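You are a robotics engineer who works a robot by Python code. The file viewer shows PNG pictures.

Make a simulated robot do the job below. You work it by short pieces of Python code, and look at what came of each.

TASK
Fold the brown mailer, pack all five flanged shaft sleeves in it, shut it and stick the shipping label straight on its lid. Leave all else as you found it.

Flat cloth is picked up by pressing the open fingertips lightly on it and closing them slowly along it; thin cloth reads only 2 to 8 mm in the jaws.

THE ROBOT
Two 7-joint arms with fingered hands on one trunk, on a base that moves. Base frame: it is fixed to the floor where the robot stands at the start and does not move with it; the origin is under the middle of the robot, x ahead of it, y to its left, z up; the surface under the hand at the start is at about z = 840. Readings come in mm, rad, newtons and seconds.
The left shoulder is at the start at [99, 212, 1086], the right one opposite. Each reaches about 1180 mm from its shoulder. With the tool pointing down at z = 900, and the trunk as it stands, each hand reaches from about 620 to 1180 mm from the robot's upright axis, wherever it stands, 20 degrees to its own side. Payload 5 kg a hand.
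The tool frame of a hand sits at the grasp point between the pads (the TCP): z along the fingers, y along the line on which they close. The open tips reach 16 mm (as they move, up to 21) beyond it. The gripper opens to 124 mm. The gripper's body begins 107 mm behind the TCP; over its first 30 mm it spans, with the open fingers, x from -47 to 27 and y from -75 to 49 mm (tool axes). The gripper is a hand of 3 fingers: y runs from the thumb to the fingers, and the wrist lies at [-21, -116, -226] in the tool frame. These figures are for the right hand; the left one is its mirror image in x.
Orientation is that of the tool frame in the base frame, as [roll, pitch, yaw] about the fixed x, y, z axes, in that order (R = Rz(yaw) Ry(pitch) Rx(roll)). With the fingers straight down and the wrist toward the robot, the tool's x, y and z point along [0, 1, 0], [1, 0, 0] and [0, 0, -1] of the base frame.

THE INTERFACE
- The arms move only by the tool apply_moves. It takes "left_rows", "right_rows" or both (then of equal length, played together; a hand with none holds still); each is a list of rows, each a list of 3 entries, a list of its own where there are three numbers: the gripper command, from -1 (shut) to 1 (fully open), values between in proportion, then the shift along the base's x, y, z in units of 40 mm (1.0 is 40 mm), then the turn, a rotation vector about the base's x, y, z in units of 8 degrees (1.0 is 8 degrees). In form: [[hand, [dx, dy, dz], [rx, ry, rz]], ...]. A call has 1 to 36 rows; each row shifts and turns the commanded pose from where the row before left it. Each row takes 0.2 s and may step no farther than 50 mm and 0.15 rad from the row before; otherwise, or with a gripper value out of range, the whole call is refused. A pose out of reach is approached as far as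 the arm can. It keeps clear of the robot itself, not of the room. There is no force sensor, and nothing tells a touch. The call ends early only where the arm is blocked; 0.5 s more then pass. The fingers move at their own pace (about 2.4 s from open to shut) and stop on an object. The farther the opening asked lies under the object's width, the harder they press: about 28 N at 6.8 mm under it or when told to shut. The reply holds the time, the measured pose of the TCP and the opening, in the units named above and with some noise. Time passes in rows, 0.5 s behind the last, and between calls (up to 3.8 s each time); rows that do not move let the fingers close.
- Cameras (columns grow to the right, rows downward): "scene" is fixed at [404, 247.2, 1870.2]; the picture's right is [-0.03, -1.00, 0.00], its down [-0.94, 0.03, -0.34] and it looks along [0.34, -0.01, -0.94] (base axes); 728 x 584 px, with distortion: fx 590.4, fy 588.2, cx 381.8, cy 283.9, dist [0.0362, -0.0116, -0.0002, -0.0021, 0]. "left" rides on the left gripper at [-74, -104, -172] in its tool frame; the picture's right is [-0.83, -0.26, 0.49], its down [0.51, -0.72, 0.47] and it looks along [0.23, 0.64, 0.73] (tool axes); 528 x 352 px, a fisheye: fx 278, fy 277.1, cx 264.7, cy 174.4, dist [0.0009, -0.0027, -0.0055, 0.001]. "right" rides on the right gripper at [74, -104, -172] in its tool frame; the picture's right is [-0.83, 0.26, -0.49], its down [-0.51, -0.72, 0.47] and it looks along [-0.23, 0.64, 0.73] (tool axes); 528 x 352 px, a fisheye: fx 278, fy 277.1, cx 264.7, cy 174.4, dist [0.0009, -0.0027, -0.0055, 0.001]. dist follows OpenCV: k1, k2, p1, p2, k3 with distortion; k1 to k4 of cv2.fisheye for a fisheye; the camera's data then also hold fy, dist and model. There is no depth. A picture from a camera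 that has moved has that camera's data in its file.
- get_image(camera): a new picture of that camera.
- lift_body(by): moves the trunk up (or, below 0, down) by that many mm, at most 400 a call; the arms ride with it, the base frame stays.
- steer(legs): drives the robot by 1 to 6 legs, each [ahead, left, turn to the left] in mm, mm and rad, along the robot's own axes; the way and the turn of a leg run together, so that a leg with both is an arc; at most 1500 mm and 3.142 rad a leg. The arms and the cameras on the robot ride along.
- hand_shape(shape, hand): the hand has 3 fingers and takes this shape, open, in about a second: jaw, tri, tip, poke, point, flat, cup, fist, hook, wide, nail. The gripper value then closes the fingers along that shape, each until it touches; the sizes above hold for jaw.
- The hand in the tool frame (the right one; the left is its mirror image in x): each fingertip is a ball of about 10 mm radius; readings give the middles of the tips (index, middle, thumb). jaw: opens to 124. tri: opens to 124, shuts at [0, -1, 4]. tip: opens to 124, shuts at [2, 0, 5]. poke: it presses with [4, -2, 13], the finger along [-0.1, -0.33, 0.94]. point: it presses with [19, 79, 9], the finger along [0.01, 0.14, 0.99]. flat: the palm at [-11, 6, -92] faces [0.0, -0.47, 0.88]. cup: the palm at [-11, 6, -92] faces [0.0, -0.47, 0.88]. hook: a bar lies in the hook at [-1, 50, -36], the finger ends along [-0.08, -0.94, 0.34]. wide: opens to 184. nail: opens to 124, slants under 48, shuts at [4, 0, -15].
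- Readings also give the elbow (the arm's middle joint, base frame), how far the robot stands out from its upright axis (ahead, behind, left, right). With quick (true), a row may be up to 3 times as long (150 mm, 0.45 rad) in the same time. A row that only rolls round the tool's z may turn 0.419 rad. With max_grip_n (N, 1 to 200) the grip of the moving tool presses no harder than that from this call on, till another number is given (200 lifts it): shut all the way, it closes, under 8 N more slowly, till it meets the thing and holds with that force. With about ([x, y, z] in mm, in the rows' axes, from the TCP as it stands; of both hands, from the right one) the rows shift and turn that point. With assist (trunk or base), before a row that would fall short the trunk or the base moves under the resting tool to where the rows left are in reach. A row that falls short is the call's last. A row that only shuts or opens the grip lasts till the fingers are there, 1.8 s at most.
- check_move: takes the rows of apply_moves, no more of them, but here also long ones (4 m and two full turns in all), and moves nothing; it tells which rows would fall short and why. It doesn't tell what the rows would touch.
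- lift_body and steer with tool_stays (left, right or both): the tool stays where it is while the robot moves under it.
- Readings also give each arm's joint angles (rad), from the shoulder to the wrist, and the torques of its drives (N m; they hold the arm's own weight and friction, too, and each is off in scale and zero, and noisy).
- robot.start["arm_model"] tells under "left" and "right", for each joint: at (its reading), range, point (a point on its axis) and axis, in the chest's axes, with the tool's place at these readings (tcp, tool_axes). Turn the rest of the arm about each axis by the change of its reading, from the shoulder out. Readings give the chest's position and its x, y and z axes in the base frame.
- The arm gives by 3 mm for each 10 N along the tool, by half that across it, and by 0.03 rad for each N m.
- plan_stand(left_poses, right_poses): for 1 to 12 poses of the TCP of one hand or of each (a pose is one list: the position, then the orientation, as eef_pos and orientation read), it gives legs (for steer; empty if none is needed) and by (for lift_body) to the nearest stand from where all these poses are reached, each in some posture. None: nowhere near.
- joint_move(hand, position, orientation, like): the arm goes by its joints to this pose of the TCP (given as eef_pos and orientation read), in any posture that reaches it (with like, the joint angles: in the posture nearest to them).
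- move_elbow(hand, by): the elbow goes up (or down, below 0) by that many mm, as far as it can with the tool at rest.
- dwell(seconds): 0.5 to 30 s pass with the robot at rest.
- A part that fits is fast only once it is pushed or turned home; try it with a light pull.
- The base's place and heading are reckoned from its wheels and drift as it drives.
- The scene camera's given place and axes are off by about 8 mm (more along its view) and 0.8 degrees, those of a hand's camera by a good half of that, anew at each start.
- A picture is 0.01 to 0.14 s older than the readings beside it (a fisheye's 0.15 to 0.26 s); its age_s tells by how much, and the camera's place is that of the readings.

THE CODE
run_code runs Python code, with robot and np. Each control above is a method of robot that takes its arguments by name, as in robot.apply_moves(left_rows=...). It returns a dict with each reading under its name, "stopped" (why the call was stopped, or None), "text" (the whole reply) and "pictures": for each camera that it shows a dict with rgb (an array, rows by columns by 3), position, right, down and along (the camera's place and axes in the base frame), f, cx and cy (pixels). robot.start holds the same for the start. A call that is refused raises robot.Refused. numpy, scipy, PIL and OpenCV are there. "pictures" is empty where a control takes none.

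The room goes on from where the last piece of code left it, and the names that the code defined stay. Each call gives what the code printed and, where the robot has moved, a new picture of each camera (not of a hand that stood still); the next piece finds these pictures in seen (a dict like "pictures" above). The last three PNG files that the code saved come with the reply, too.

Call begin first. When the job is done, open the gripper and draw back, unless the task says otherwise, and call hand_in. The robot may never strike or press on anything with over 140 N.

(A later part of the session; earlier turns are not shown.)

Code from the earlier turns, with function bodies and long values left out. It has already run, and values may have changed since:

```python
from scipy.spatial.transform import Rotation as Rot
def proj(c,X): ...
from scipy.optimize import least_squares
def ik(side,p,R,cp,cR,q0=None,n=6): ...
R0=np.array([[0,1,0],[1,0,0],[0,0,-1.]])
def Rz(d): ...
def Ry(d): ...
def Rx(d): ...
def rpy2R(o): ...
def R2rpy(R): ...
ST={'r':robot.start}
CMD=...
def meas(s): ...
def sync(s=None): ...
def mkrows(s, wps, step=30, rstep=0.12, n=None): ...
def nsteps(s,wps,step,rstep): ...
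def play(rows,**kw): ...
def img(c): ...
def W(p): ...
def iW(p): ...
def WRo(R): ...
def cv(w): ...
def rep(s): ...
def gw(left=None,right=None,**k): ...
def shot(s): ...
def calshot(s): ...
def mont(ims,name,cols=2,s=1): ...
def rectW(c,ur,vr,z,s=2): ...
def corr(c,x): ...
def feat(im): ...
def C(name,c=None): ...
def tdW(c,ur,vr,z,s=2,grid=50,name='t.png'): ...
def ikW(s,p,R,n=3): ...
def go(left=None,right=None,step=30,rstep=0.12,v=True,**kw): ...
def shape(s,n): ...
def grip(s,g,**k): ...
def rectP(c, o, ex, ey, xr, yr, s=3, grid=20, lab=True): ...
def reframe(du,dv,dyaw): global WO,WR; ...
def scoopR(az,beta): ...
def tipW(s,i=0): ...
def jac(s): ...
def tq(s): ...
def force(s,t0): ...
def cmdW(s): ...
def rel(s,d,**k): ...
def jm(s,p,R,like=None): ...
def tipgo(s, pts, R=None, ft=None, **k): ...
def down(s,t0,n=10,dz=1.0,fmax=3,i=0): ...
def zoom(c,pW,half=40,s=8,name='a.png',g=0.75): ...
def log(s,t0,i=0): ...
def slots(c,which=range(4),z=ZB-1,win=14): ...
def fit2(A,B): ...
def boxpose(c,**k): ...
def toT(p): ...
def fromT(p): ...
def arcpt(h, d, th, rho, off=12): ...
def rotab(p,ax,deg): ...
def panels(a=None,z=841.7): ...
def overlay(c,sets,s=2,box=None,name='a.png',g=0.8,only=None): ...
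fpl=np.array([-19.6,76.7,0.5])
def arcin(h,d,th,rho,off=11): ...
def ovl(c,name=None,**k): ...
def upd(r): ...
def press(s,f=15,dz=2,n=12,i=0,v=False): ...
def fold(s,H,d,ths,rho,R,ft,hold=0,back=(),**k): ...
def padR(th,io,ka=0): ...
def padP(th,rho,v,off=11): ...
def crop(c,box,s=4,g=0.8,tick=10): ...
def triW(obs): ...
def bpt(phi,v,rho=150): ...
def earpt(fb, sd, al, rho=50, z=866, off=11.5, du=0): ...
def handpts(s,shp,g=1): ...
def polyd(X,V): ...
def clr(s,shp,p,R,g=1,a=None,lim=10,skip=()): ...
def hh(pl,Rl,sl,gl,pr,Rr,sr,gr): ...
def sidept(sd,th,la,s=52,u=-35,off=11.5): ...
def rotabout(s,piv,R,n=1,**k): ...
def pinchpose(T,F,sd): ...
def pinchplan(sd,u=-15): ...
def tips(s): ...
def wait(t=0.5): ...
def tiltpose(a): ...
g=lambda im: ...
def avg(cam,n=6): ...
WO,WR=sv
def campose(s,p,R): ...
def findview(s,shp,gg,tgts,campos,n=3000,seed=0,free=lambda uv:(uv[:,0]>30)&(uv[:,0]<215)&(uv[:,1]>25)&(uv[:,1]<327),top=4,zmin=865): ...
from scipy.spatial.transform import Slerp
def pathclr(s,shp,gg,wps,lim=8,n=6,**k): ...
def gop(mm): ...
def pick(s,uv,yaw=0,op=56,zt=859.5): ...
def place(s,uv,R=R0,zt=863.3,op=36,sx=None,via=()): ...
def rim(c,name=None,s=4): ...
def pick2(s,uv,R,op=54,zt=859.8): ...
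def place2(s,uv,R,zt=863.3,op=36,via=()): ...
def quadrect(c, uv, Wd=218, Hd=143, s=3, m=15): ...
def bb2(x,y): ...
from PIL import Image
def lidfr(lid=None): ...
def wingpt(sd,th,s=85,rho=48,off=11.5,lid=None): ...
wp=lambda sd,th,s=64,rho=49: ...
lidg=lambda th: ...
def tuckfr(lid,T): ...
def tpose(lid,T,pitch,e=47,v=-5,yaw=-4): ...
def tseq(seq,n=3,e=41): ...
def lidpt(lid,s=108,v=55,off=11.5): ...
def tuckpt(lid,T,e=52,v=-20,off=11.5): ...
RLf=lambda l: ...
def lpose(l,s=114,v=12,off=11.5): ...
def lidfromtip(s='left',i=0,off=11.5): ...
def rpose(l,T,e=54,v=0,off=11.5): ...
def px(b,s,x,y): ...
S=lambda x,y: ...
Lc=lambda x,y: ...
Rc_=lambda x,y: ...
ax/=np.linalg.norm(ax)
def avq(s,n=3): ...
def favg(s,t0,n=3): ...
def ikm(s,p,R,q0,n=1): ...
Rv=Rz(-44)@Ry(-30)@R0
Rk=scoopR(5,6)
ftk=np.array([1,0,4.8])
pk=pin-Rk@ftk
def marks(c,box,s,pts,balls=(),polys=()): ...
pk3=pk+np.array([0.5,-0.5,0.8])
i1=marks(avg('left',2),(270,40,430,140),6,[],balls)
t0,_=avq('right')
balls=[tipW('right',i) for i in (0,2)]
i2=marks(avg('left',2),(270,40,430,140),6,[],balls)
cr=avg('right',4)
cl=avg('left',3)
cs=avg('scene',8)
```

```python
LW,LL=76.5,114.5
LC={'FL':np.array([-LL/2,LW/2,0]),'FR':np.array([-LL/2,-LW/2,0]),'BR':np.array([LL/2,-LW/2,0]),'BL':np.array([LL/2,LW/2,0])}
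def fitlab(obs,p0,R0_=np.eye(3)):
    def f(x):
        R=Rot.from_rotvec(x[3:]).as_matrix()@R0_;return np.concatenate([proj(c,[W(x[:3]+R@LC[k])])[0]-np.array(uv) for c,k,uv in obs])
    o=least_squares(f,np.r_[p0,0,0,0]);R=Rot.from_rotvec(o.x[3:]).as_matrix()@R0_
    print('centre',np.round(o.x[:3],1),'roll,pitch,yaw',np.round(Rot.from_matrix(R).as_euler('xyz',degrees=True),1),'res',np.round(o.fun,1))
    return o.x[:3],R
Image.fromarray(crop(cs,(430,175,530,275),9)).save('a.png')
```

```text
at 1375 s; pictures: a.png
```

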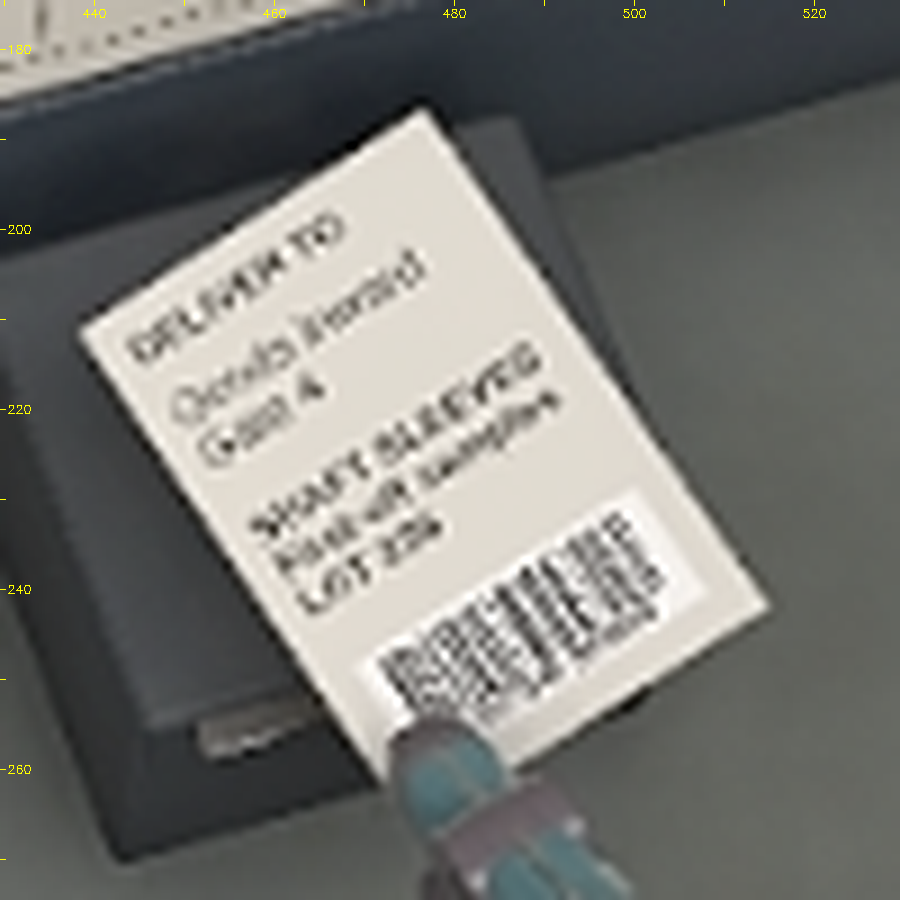

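```python
obs=[(cs,'BL',px((430,175),9,76,330)),(cs,'BR',px((430,175),9,426,106)),(cs,'FR',px((430,175),9,771,606)),
(cr,'FR',px((0,170),4,721,151)),(cr,'BR',px((0,170),4,662,417)),(cr,'BL',px((0,170),4,937,472)),(cl,'BL',px((240,0),5,118,354))]
pc,Rlab=fitlab(obs,[240,-215,975],Rz(13))
fitlab(obs[:3]+obs[6:],[240,-215,975],Rz(13));
ph,Rh=cmdW('right'),WR.T@CMD['right']['R']
HL=(Rh.T@(pc-ph),Rh.T@Rlab)   # label in tool frame
print(np.round(HL[0],1),'pinch in label frame',np.round(Rlab.T@(ph+Rh@ftk-pc),1))
def lidz(u):return 917.3-(68-u)*np.tan(np.radians(1.5))
def place(tilt,h=0,du=0,dv=0,dyaw=0,roll=0,HL_=None):
    a,B=HL_ or HL
    Rl_=Rz(dyaw)@Ry(tilt)@Rx(roll);far=np.array([1+LL/2+du,-20+dv,lidz(58)+0.3+h]);c_=far-Rl_@np.array([LL/2,0,0])
    R=Rl_@B.T;return c_-R@a,R
qq=ST['r']['right_joint angles']
for tilt in [13,16,19,22]:
    p,R=place(tilt)
    print(tilt,np.round(p,1),np.round(R[:,2],2),clr('right','tip',p,R,-1,lim=20),clr('right','tip',p,R,gop(10),lim=20),ikm('right',p,R,[2.26,0.72,-1.55,2.18,1.04,-1.52,-1.69]))
```

```text
centre [ 237.  -208.3  985. ] roll,pitch,yaw [-14.8  -6.9  16.1] res [ 0.3 -0.2 -0.3 -0.2 -0.5 -0.5  0.2 -0.   0.4  0.   0.2 -3.1 -1.7 -1.9]
centre [ 237.4 -209.1  982.3] roll,pitch,yaw [-15.9  -7.8  16.3] res [ 0.6  0.2 -0.2  0.  -0.4 -0.1 -0.  -0. ]
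[ 18.5 -19.3  57.8] pinch in label frame [-51.6  28.8  -0.2]
13 [-51.8  10.3 944.1] [ 0.87 -0.13 -0.47] {'index-F': 8, 'index-lid': 8, 'index-T': 9} {'index-F': 5, 'index-lid': 4, 'index-T': 6} (np.float64(0.0), array([ 2.28,  0.64, -1.51,  2.06,  1.24, -1.5 , -1.44]), [[-296, -401, 1122], [-194, 28, 1154]])
16 [-50.2  10.3 949.8] [ 0.85 -0.13 -0.52] {'index-F': 15, 'index-lid': 14, 'index-T': 15} {'index-F': 11, 'index-lid': 9, 'index-T': 12} (np.float64(0.0), array([ 2.29,  0.63, -1.5 ,  2.03,  1.31, -1.52, -1.47]), [[-295, -398, 1127], [-181, 28, 1167]])
19 [-48.4  10.3 955.5] [ 0.82 -0.13 -0.56] {'index-lid': 19} {'index-F': 18, 'index-lid': 15, 'index-T': 18} (np.float64(0.0), array([ 2.31,  0.63, -1.5 ,  1.99,  1.38, -1.52, -1.5 ]), [[-293, -394, 1136], [-168, 28, 1179]])
22 [-46.2  10.3 961. ] [ 0.79 -0.13 -0.6 ] {} {} (np.float64(0.0), array([ 2.33,  0.61, -1.5 ,  1.94,  1.45, -1.53, -1.53]), [[-292, -390, 1144], [-154, 28, 1191]])
at 1375 s; pictures: none, as the robot has not moved
```

```python
RLp=Rx(-4)@Rz(-80)@R0
gw(left=[(np.array([250,10,990.]),Rv,None),(np.array([120,170,1020.]),Rz(-60)@R0,None)],v=False)
shape('left','point')
pw=np.array([60,70,975.])-RLp@np.array(fpl)
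gw(left=[(pw,RLp,None)])
p,R=place(12,h=35)
ppin=np.array([50,-20,930.])-RLp@np.array(fpl)
print(hh(ppin,RLp,'point',1,place(12)[0],R,'tip',-1),hh(pw,RLp,'point',1,p,R,'tip',-1),clr('left','point',ppin,RLp,lim=25),ikW('left',ppin,RLp))
p0,Rh=cmdW('right'),WR.T@CMD['right']['R']
sl=Slerp([0,1],Rot.from_matrix([Rh,R]))
pm=p+[0,0,25]
way=[(p0+(pm-p0)*t+[0,0,25*np.sin(np.pi*t)],sl(t).as_matrix(),None) for t in np.linspace(0,1,17)[1:]]+[(p+[0,0,12],R,None),(p,R,None)]
print(min(min((w[0]+w[1]@(HL[0]+HL[1]@LC[k]))[2] for k in LC) for w in way))
gw(right=way);wait(1)
cr=avg('right',4);cl=avg('left',4);cs=avg('scene',6)
def labpoly():
    p,R=cmdW('right'),WR.T@CMD['right']['R'];return [p+R@(HL[0]+HL[1]@LC[k]) for k in ['FL','FR','BR','BL']]
lidpoly=[np.array([u,v,lidz(u)]) for u,v in [(-66,97.5),(-66,-97.5),(69,-97.5),(69,97.5)]]
Image.fromarray(marks(cs,(310,330,490,480),6,[],polys=[labpoly(),lidpoly])).save('a.png')
Image.fromarray(marks(cr,(80,130,330,330),5,[],polys=[labpoly(),lidpoly])).save('b.png')
Image.fromarray(marks(cl,(200,40,480,320),4,[],polys=[labpoly(),lidpoly])).save('c.png')
```

```text
left pW [ 65.5 150.6 964.6] err [-0.5  1.8 -5.4] rot [-0.3 -0.2  0.3] open 0.0 q [ 2.18  0.64 -1.33  1.34  1.97 -1.23 -0.72] elb [-288.  536. 1086.]
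(66, 'thumb', 'thumb') (102, 'index', 'thumb') {'index-B': 12, 'index-lid': 3} (np.float64(0.0), array([ 2.1 ,  0.52, -1.28,  1.37,  1.83, -1.19, -0.6 ]), array([[-261.,  487., 1052.],
       [  57.,  192., 1142.]]))
952.3381407843079
right pW [-50.7   9.7 977.1] err [ 1.5 -0.6 -0.1] rot [ 0.2  0.2 -0.1] open 1.0 q [ 2.33  0.64 -1.53  2.06  1.27 -1.49 -1.44] elb [-299. -402. 1153.]
at 1386 s; pictures: scene, right, left, a.png, b.png, c.png
```

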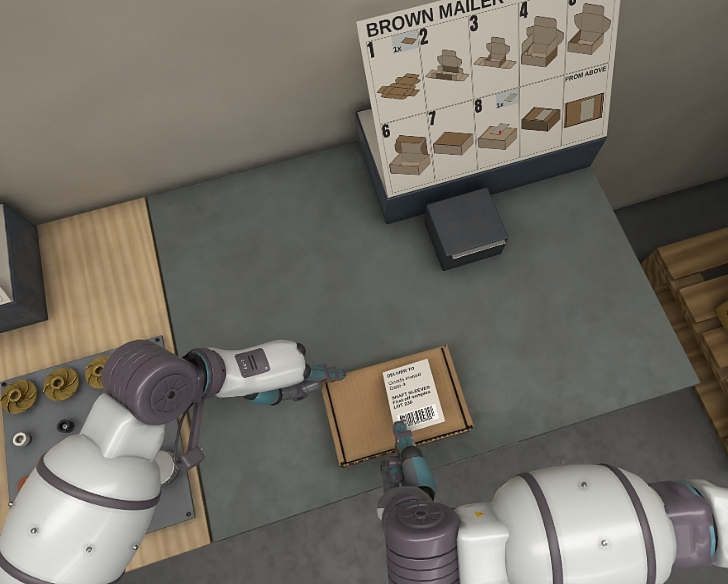

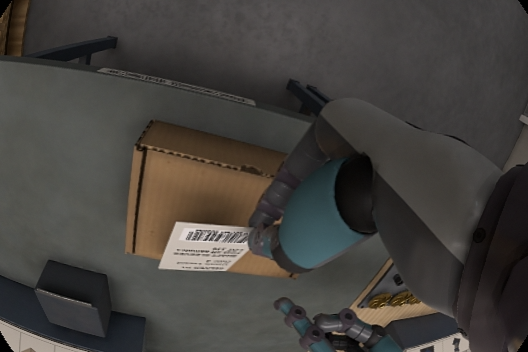

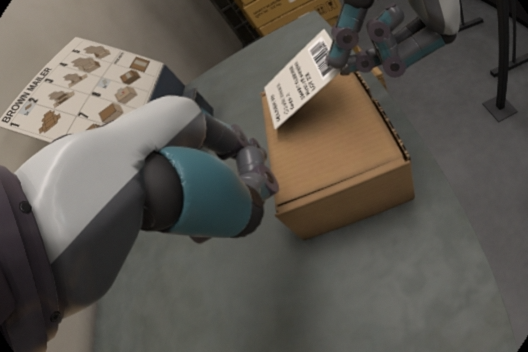

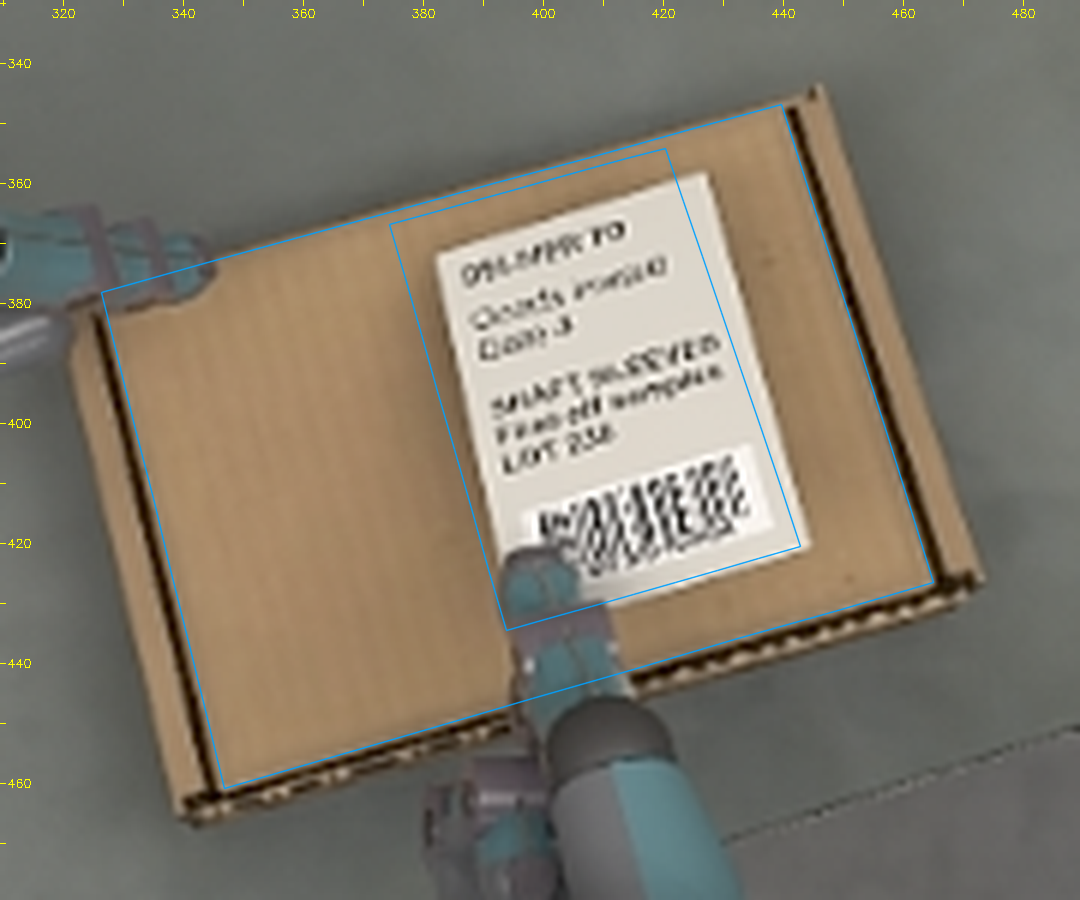

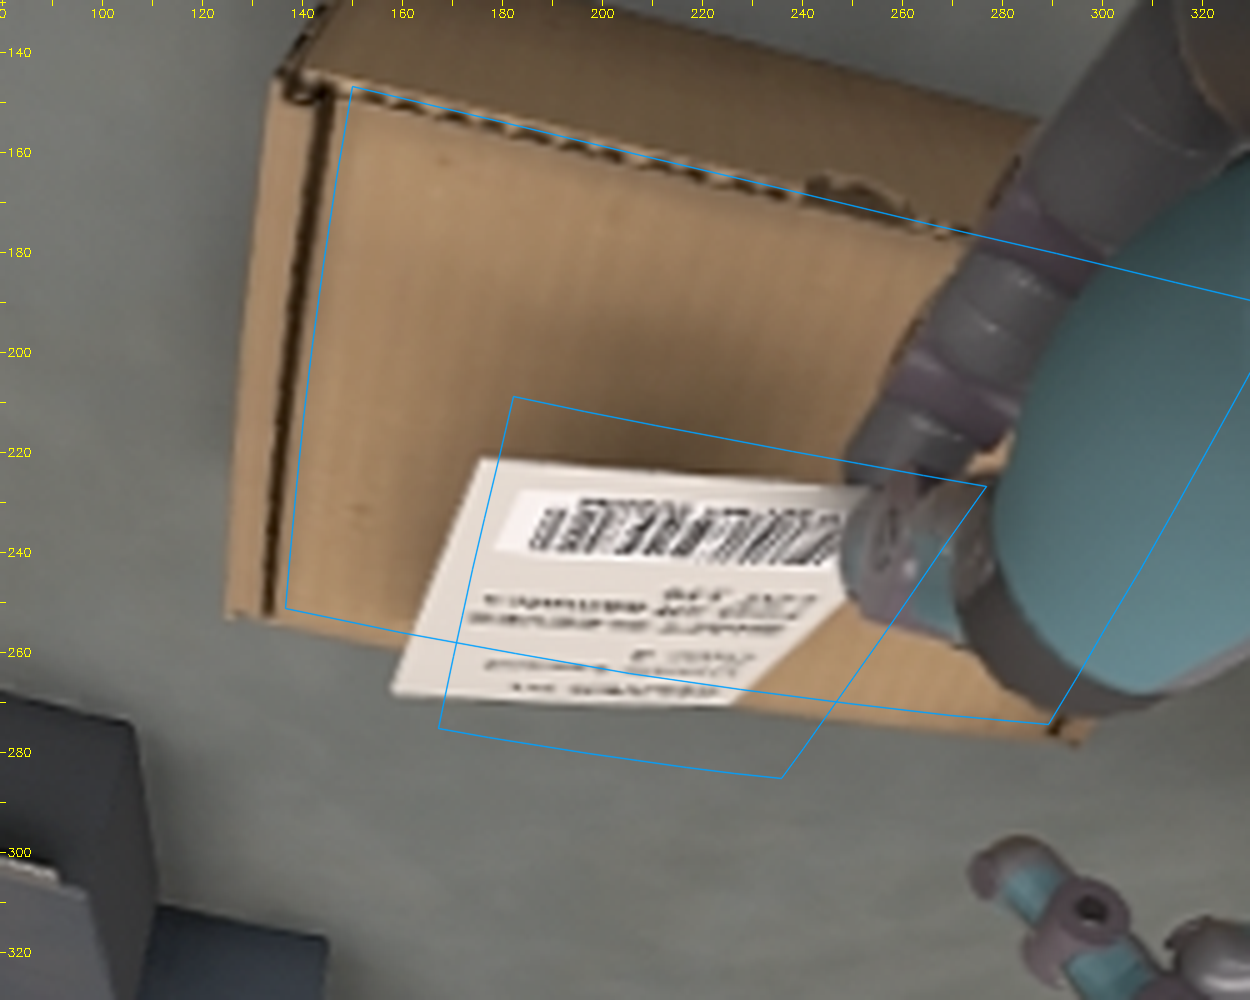

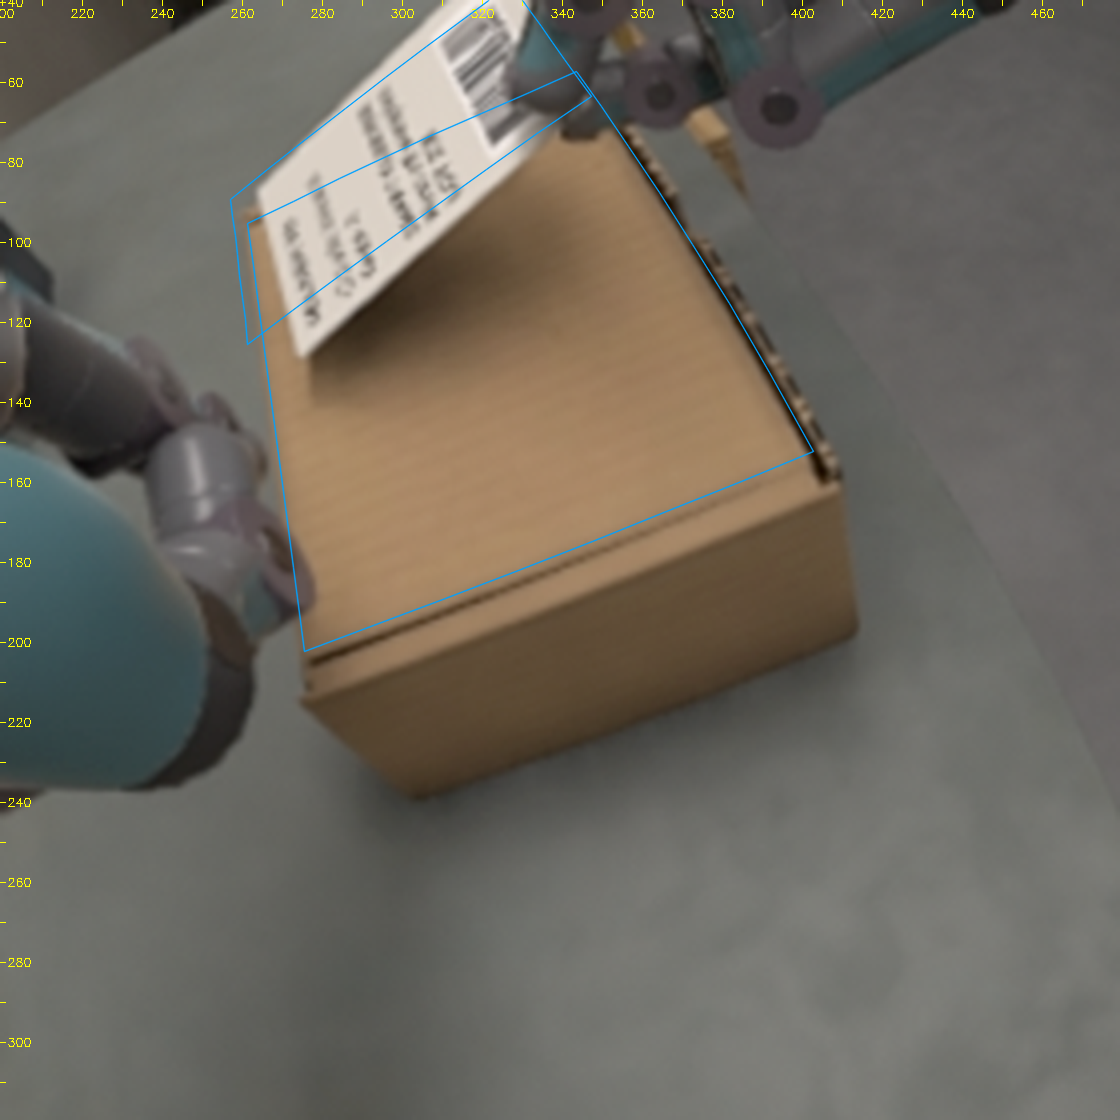

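```python
obs=[(cs,'BL',px((310,330),6,436,255)),(cs,'BR',px((310,330),6,706,171)),(cs,'FR',px((310,330),6,812,546)),
(cl,'BL',px((200,40),4,301,359)),(cl,'BR',px((200,40),4,255,190)),
(cr,'FR',px((80,130),5,480,457)),(cr,'BR',px((80,130),5,389,693)),(cr,'BL',px((80,130),5,733,705))]
pc,Rlab=fitlab(obs,[0,-20,965]);pc,Rlab=fitlab(obs[:5],[0,-20,965])
print([np.round(pc+Rlab@LC[k],1) for k in LC])
print(ST['r']['right_fingertips'])
wait(2);print(ST['r']['right_fingertips'])
cr2=avg('right',2)
mont([crop(cr,(140,180,320,300),6),crop(cr2,(140,180,320,300),6)],'b.png',1)
```

```text
centre [-9.000e-01 -2.690e+01  9.624e+02] roll,pitch,yaw [-10.8  22.1  -3.7] res [-0.1 -0.8 -0.2 -1.3  0.7 -2.  -1.5 -2.2 -1.  -1.1  1.  -0.4  1.8 -1.5
  0.6 -2.3]
centre [ -2.  -26.3 957.7] roll,pitch,yaw [-12.   20.3  -4.3] res [-0.  -0.2 -0.2 -0.5 -0.1  0.   0.2 -0.2  0.4 -0.1]
[array([-55.4,  15.2, 970.1]), array([-55.5, -59.8, 985. ]), array([ 51.5, -67.8, 945.2]), array([ 51.6,   7.2, 930.3])]
[[4.6, 6.1, 4.1], [-12.8, -2.8, -70.3], [-0.1, -7.5, 1.6]]
[[4.6, 6.1, 4.1], [-12.8, -2.8, -70.3], [-0.1, -7.5, 1.6]]
at 1388 s; pictures: scene, b.png
```

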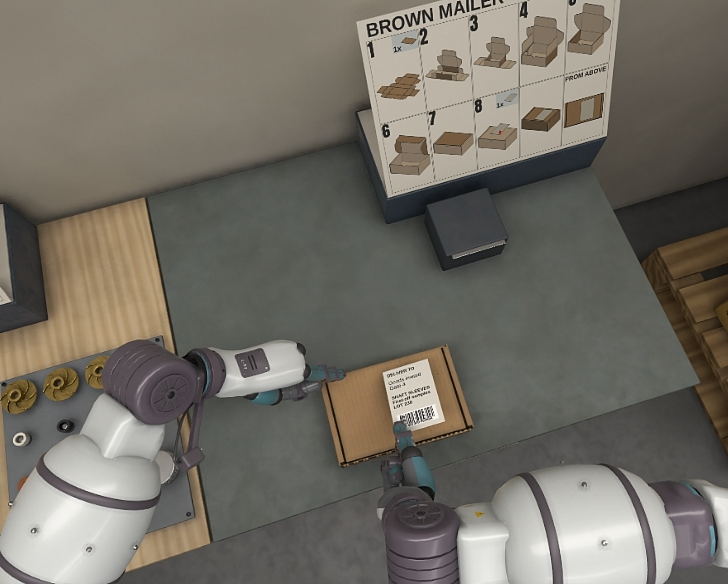

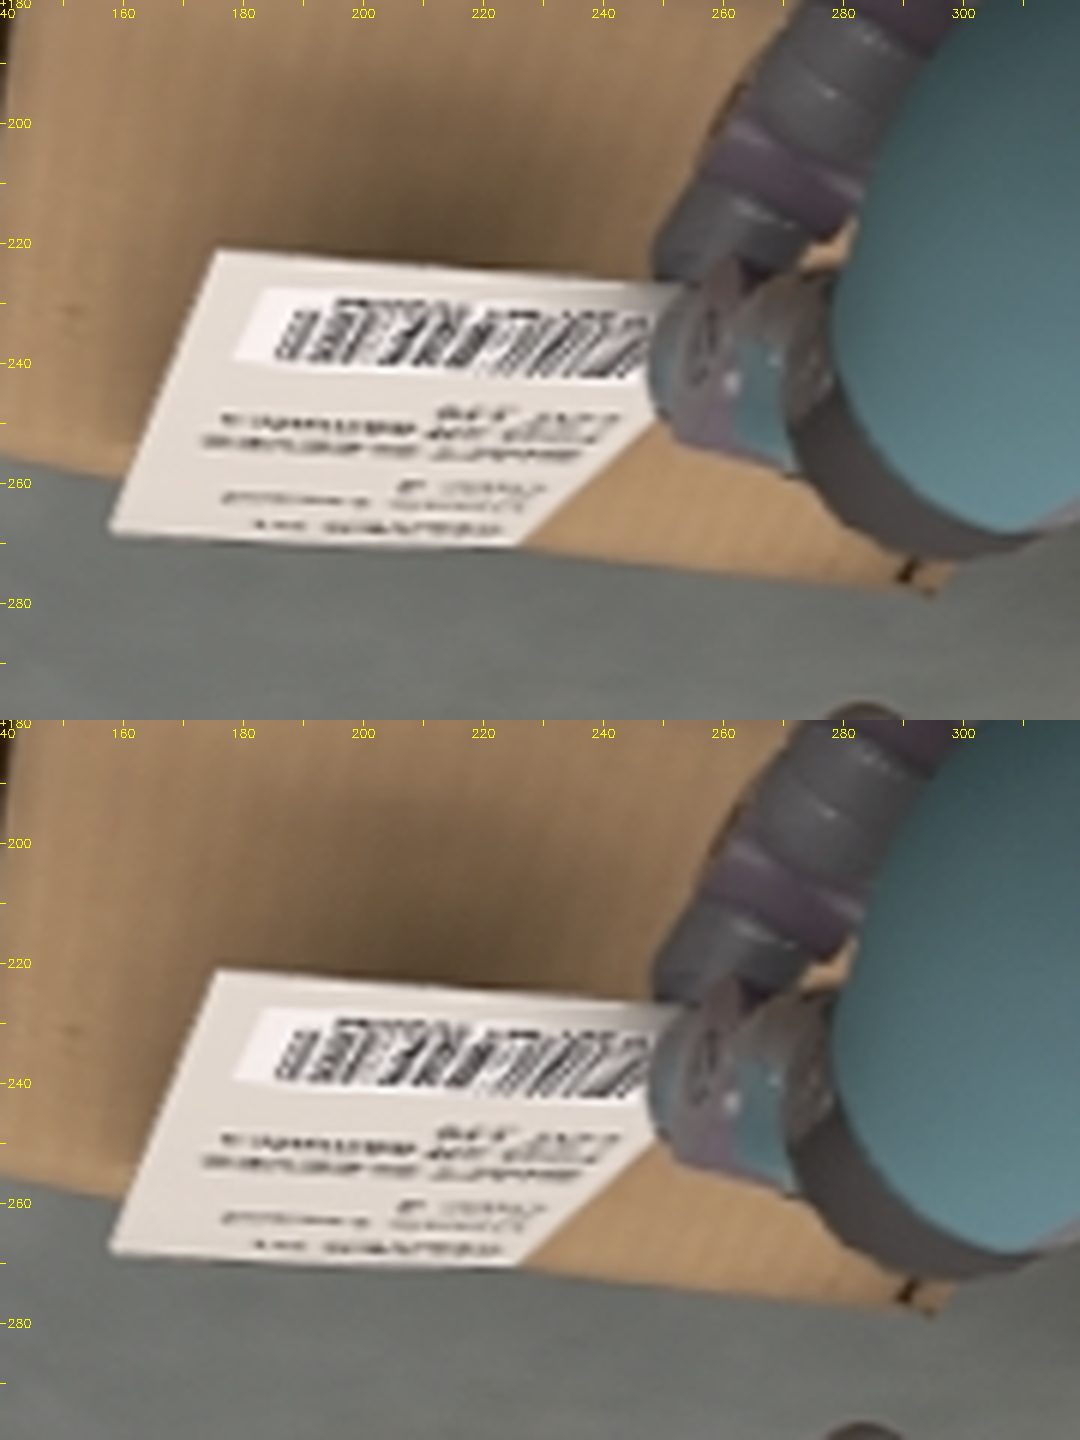

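```python
ph,Rh=cmdW('right'),WR.T@CMD['right']['R']
HL=(Rh.T@(pc+[0,0,1.5]-ph),Rh.T@Rlab)
for tilt in [13,15,17]:
    p,R=place(tilt)
    print(tilt,np.round(p,1),np.round(R[:,2],2),clr('right','tip',p,R,-1,lim=20),clr('right','tip',p,R,gop(10),lim=20),ikm('right',p,R,ST['r']['right_joint angles']))
p,R=place(15,h=15)
sl=Slerp([0,1],Rot.from_matrix([Rh,R]))
way=[(ph+(p-ph)*t,sl(t).as_matrix(),None) for t in np.linspace(0,1,9)[1:]]
print([round(min((w[0]+w[1]@(HL[0]+HL[1]@LC[k]))[2] for k in LC)) for w in way])
gw(right=way);wait(1)
def views():
    global cr,cl,cs
    cr=avg('right',4);cl=avg('left',4);cs=avg('scene',6)
    Image.fromarray(marks(cs,(350,340,470,460),9,[],polys=[labpoly(),lidpoly])).save('a.png')
    Image.fromarray(marks(cr,(100,150,300,310),6,[],polys=[labpoly(),lidpoly])).save('b.png')
    Image.fromarray(marks(cl,(240,20,400,180),6,[],polys=[labpoly(),lidpoly])).save('c.png')
views()
```

```text
13 [-50.7  12.3 948. ] [ 0.94 -0.04 -0.35] {'index-F': 9, 'index-lid': 9, 'index-T': 9} {'index-F': 6, 'index-lid': 6, 'index-T': 6} (np.float64(0.0), array([ 2.13,  0.73, -1.41,  2.17,  1.03, -1.36, -1.38]), [[-324, -438, 1076], [-223, -10, 1134]])
15 [-49.6  12.3 951.8] [ 0.92 -0.04 -0.38] {'index-F': 13, 'index-lid': 14, 'index-T': 14} {'index-F': 10, 'index-lid': 10, 'index-T': 11} (np.float64(0.0), array([ 2.13,  0.73, -1.39,  2.14,  1.08, -1.37, -1.4 ]), [[-322, -436, 1080], [-215, -10, 1143]])
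17 [-48.3  12.3 955.5] [ 0.91 -0.04 -0.41] {'index-F': 18, 'index-lid': 18, 'index-T': 18} {'index-F': 15, 'index-lid': 14, 'index-T': 15} (np.float64(0.0), array([ 2.15,  0.72, -1.39,  2.12,  1.13, -1.37, -1.41]), [[-320, -434, 1087], [-207, -10, 1153]])
[932, 932, 932, 932, 932, 932, 932, 932]
right pW [-47.1  11.1 966.7] err [ 2.5 -1.2 -0.1] rot [0.  0.4 0.1] open 2.2 q [ 2.25  0.74 -1.49  2.13  1.15 -1.31 -1.38] elb [-323. -436. 1120.]
at 1391 s; pictures: scene, right, a.png, b.png, c.png
```

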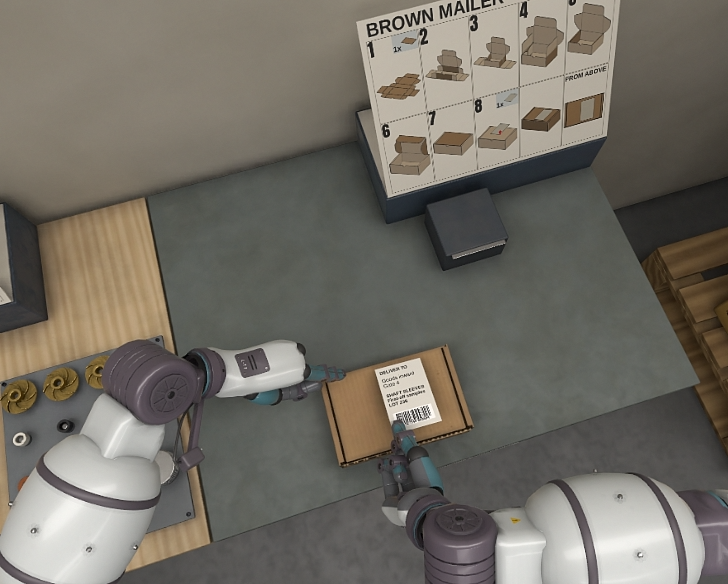

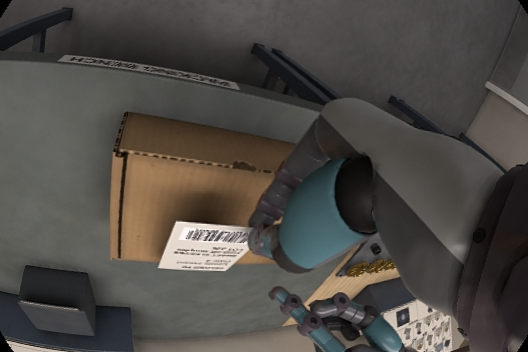

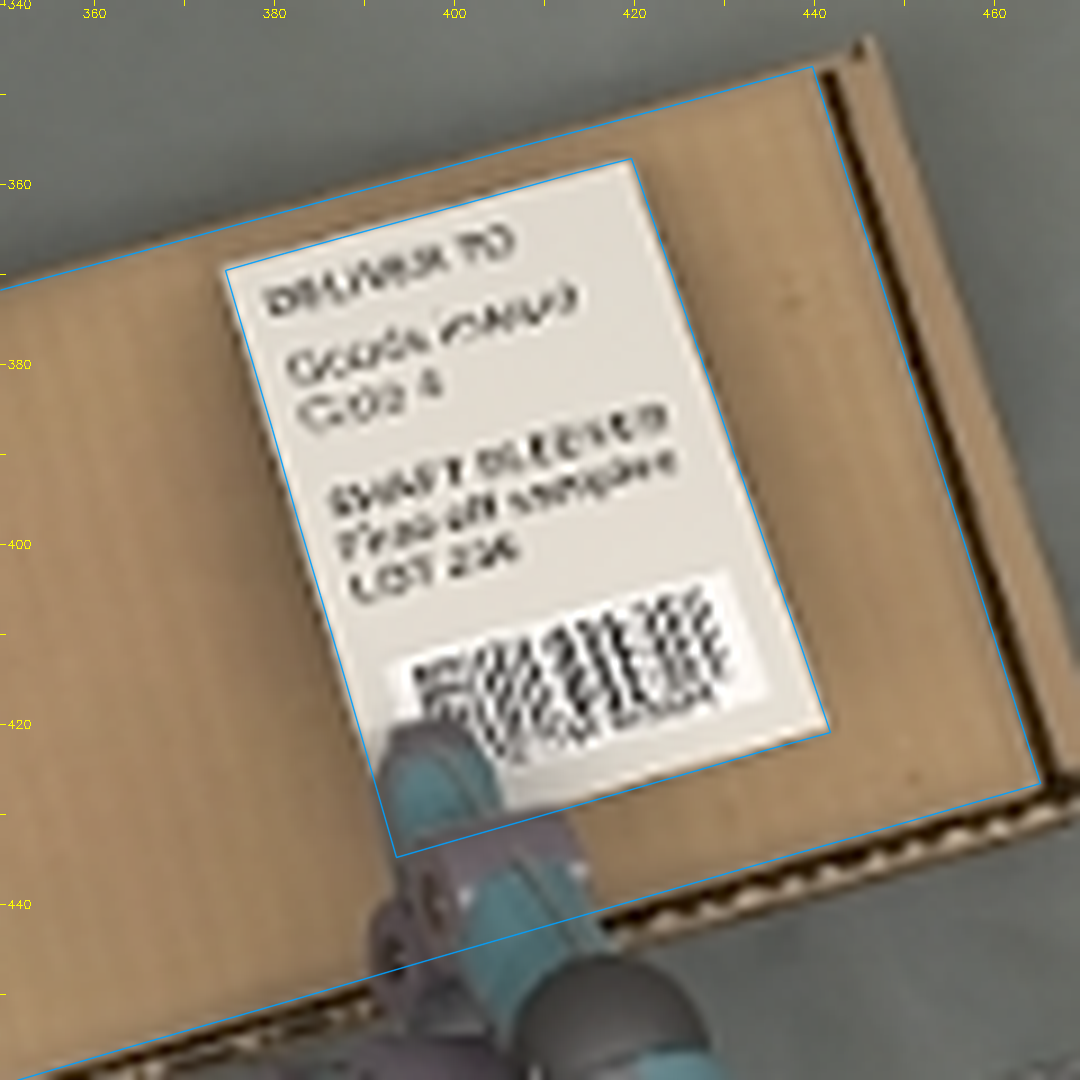

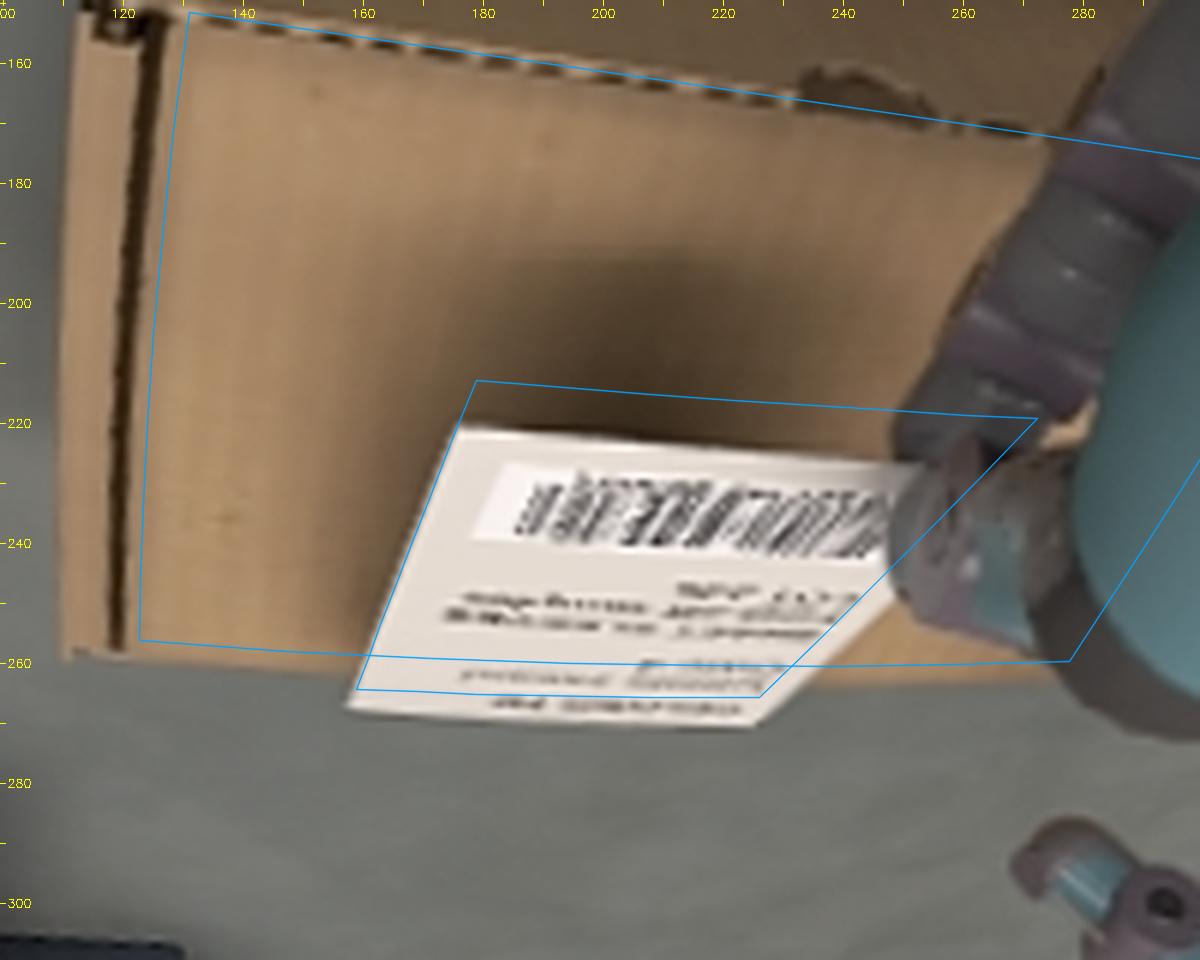

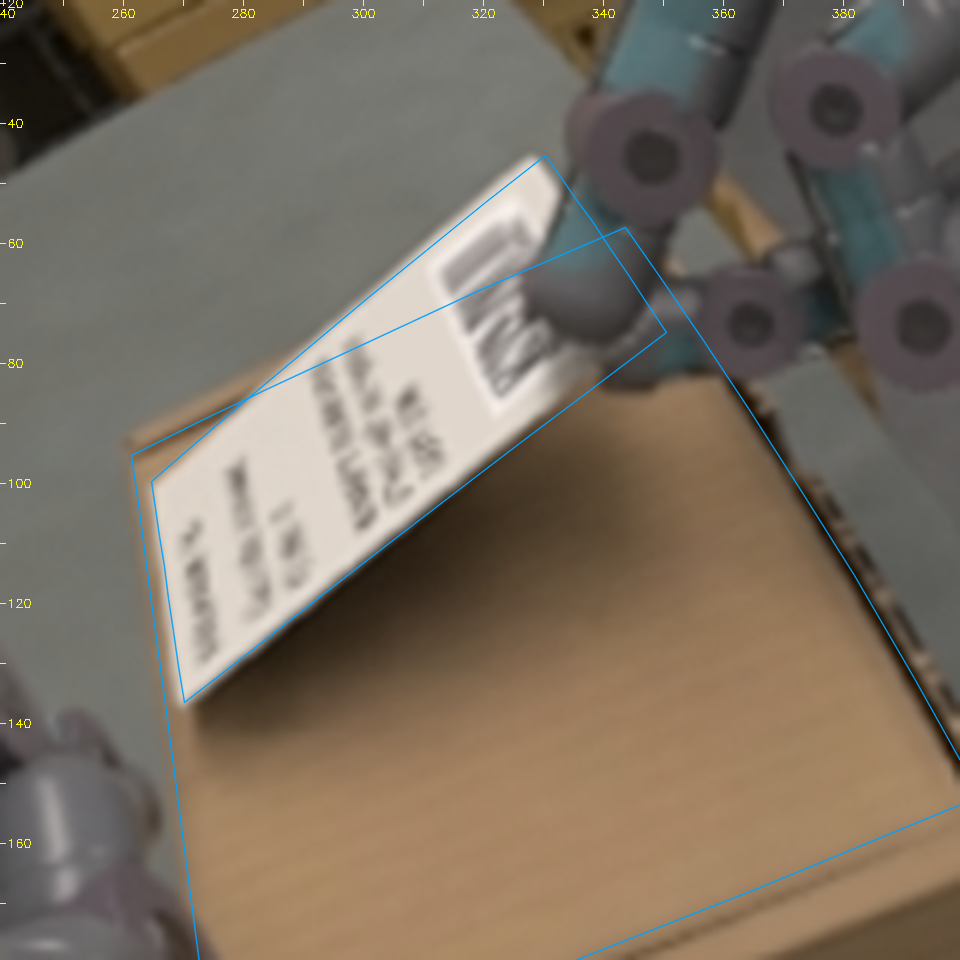

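```python
gw(right=[place(14.5,h=11,du=-1)+(None,),place(14,h=7,du=-1.5)+(None,),place(13.5,h=3.5,du=-1.5)+(None,)]);wait(1)
views()
```

```text
right pW [-50.8  11.9 951.8] err [ 1.2 -0.5 -0.6] rot [-0.   0.2  0.2] open 2.2 q [ 2.22  0.74 -1.49  2.16  1.08 -1.31 -1.36] elb [-325. -440. 1107.]
at 1393 s; pictures: scene, right, a.png, b.png, c.png
```

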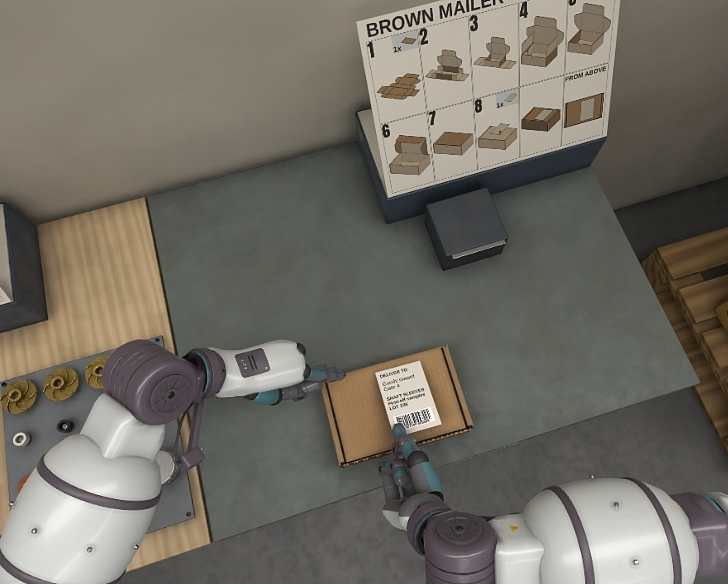

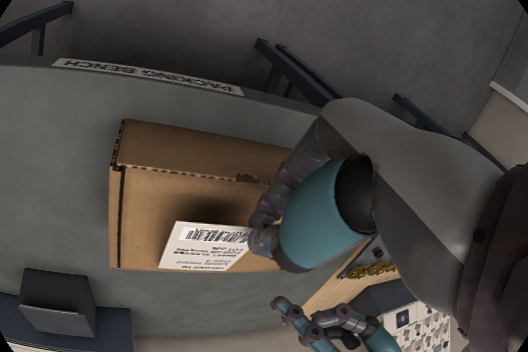

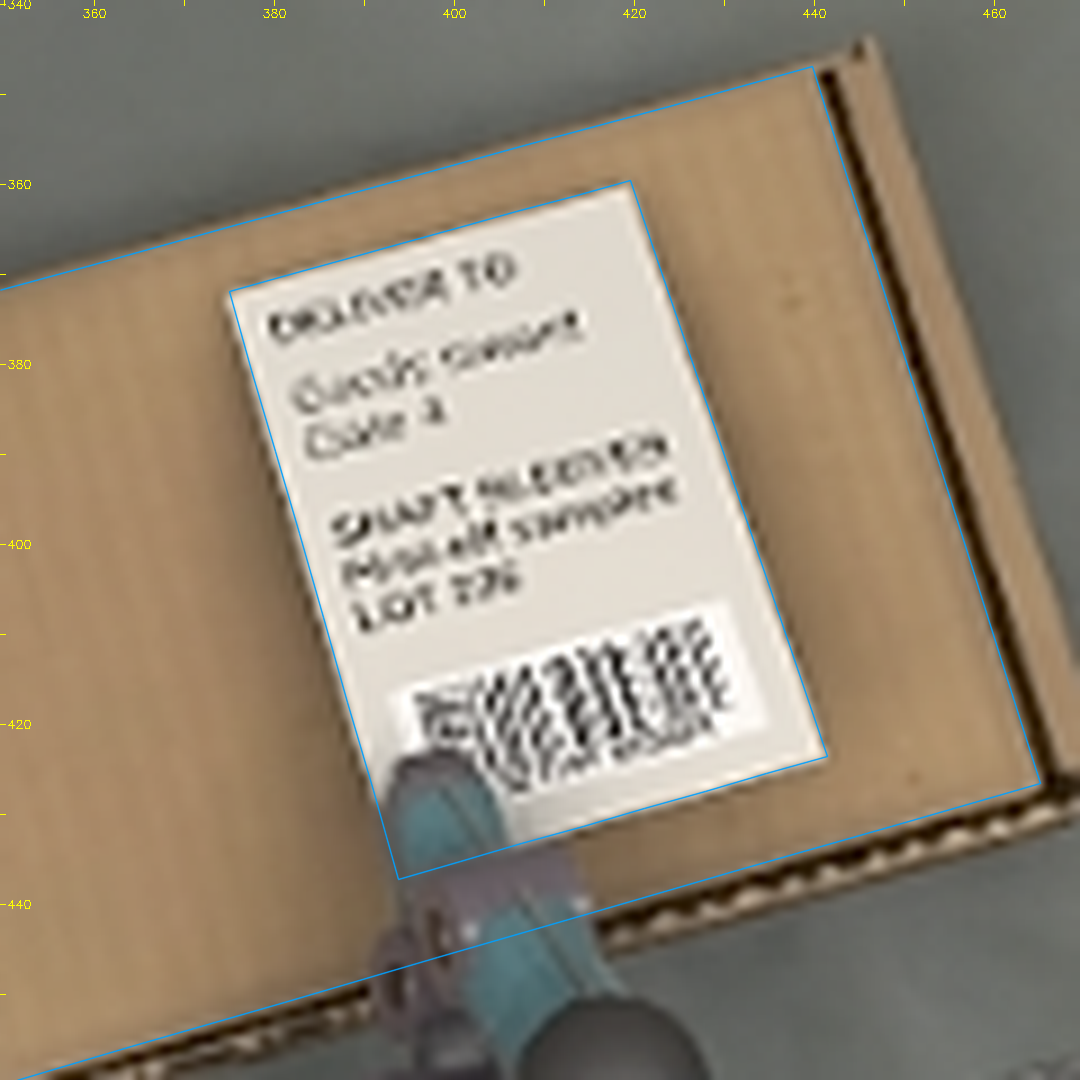

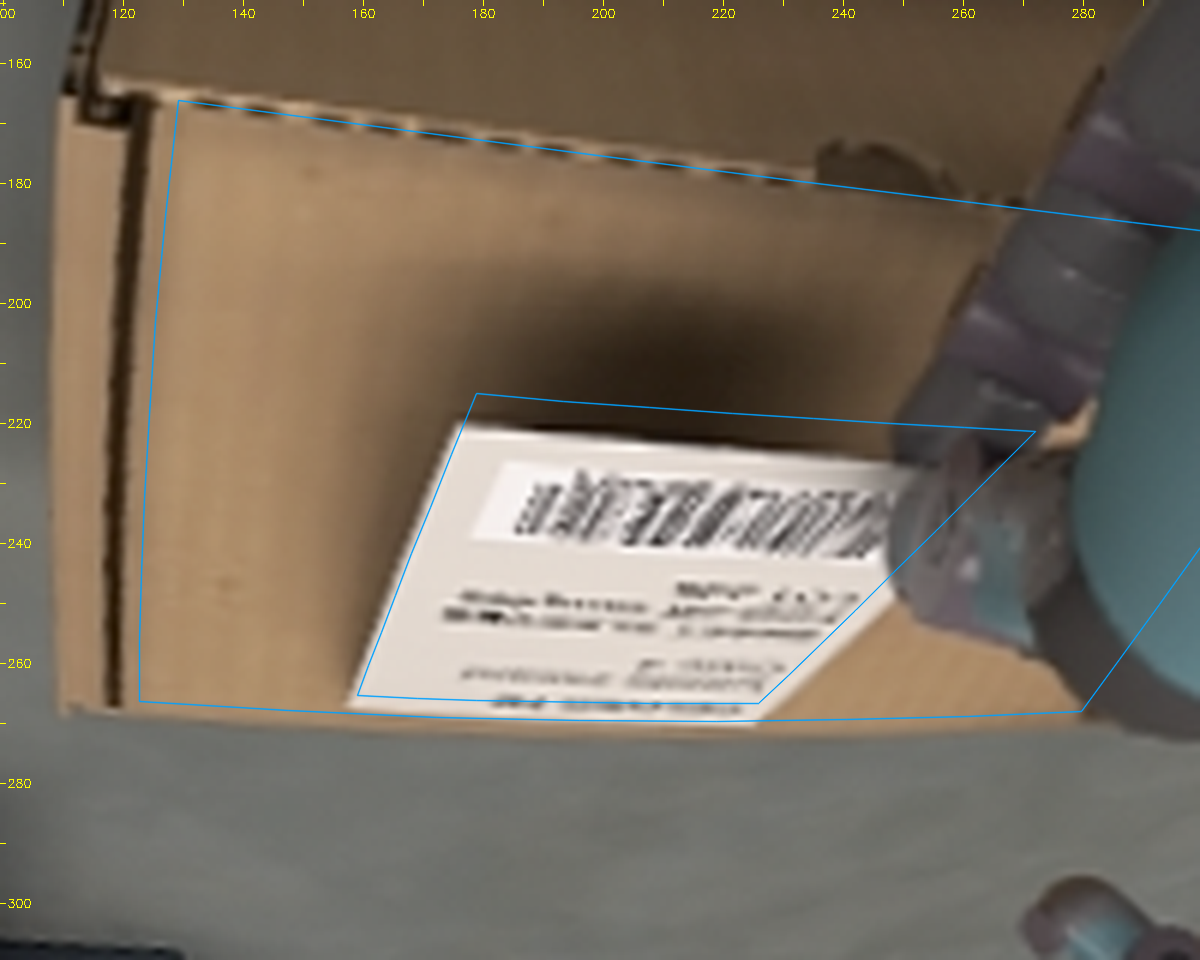

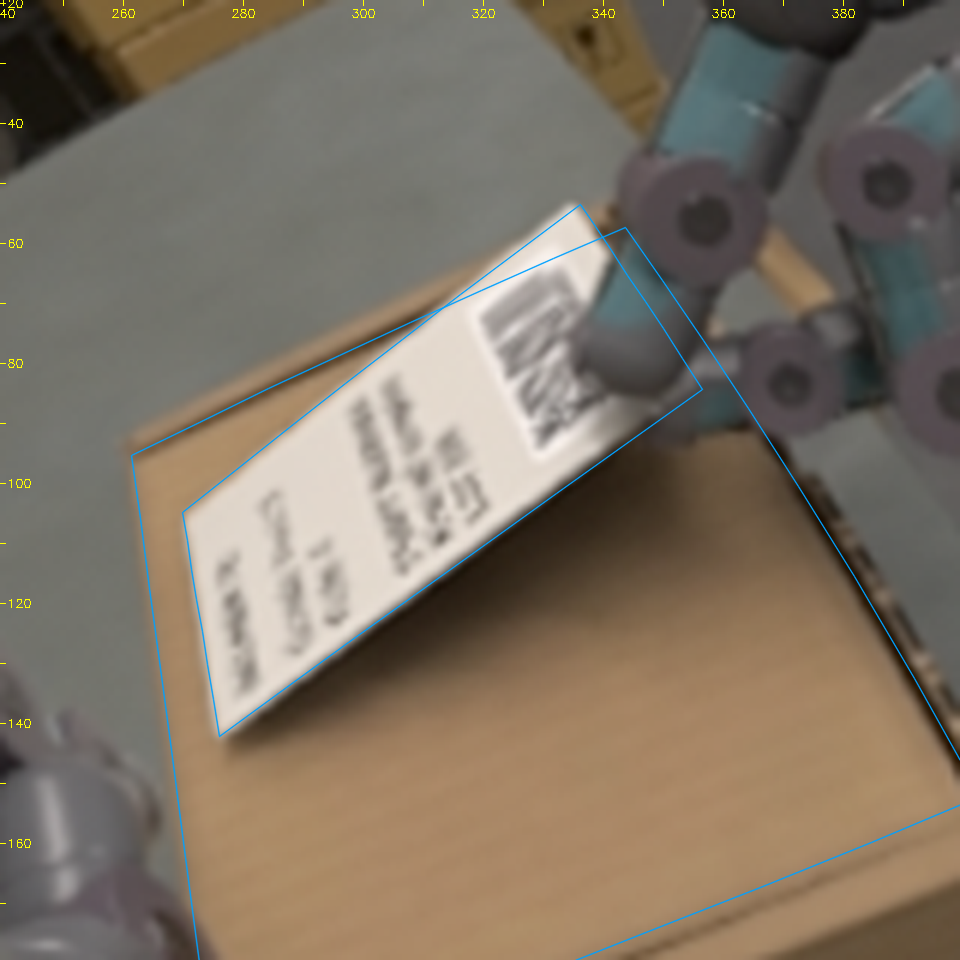

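```python
gw(right=[place(13.5,h=1,du=-1)+(None,),place(13.5,h=-1.5,du=-0.8)+(None,),place(13.5,h=-3,du=-0.8)+(None,)]);wait(0.5)
tipgo('left',[[55,20,965],[49,-20,950],[49,-20,940]],RLp,np.array(fpl));wait(0.5)
t=np.mean([tipW('left') for _ in range(1)],0);t0l,t=avq('left');print(t)
rel('left',[49-t[0],-20-t[1],-(t[2]-933)],v=False)
t0l,t=avq('left');print(t)
for i in range(7):
    rel('left',[0,0,-1.3],v=False);F,t=favg('left',t0l,2);print(np.round(t,1),np.round(cmdW('left')[2],1),np.round(F,1))
    if F[2]>3.5:break
views()
```

```text
right pW [-50.6  13.2 945.1] err [ 0.7  0.8 -0.8] rot [-0.2  0.   0.1] open 1.7 q [ 2.21  0.74 -1.49  2.16  1.07 -1.31 -1.36] elb [-323. -440. 1101.]
left pW [ 56.   59.  930.4] err [ 1.   0.2 -4.6] rot [-0.3  0.1  0.3] open 0.0 q [ 2.15  0.53 -1.37  1.36  1.9  -1.13 -0.61] elb [-265.  490. 1075.]
[ 51.58088384 -16.39893551 932.66665643]
[ 49.46108087 -20.04977892 934.19998976]
[ 49.5 -19.2 931.4] 934.0 [-0.4 -0.3  0.1]
[ 49.7 -18.8 930.3] 932.7 [-0.5 -0.1  0. ]
[ 48.5 -19.8 929.3] 931.4 [ 1.4 -1.4  0.3]
[ 47.7 -24.6 931.6] 930.1 [ 0.4 -0.4 -0.4]
[ 48.3 -24.1 931.4] 928.8 [ 1.1 -0.9 -0. ]
[ 48.3 -24.6 929.7] 927.5 [-0.9 -0.5 -0.1]
[ 48.7 -24.9 928.1] 926.2 [ 0.8 -1.7 -0.1]
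at 1413 s; pictures: scene, right, left, a.png, b.png, c.png
```

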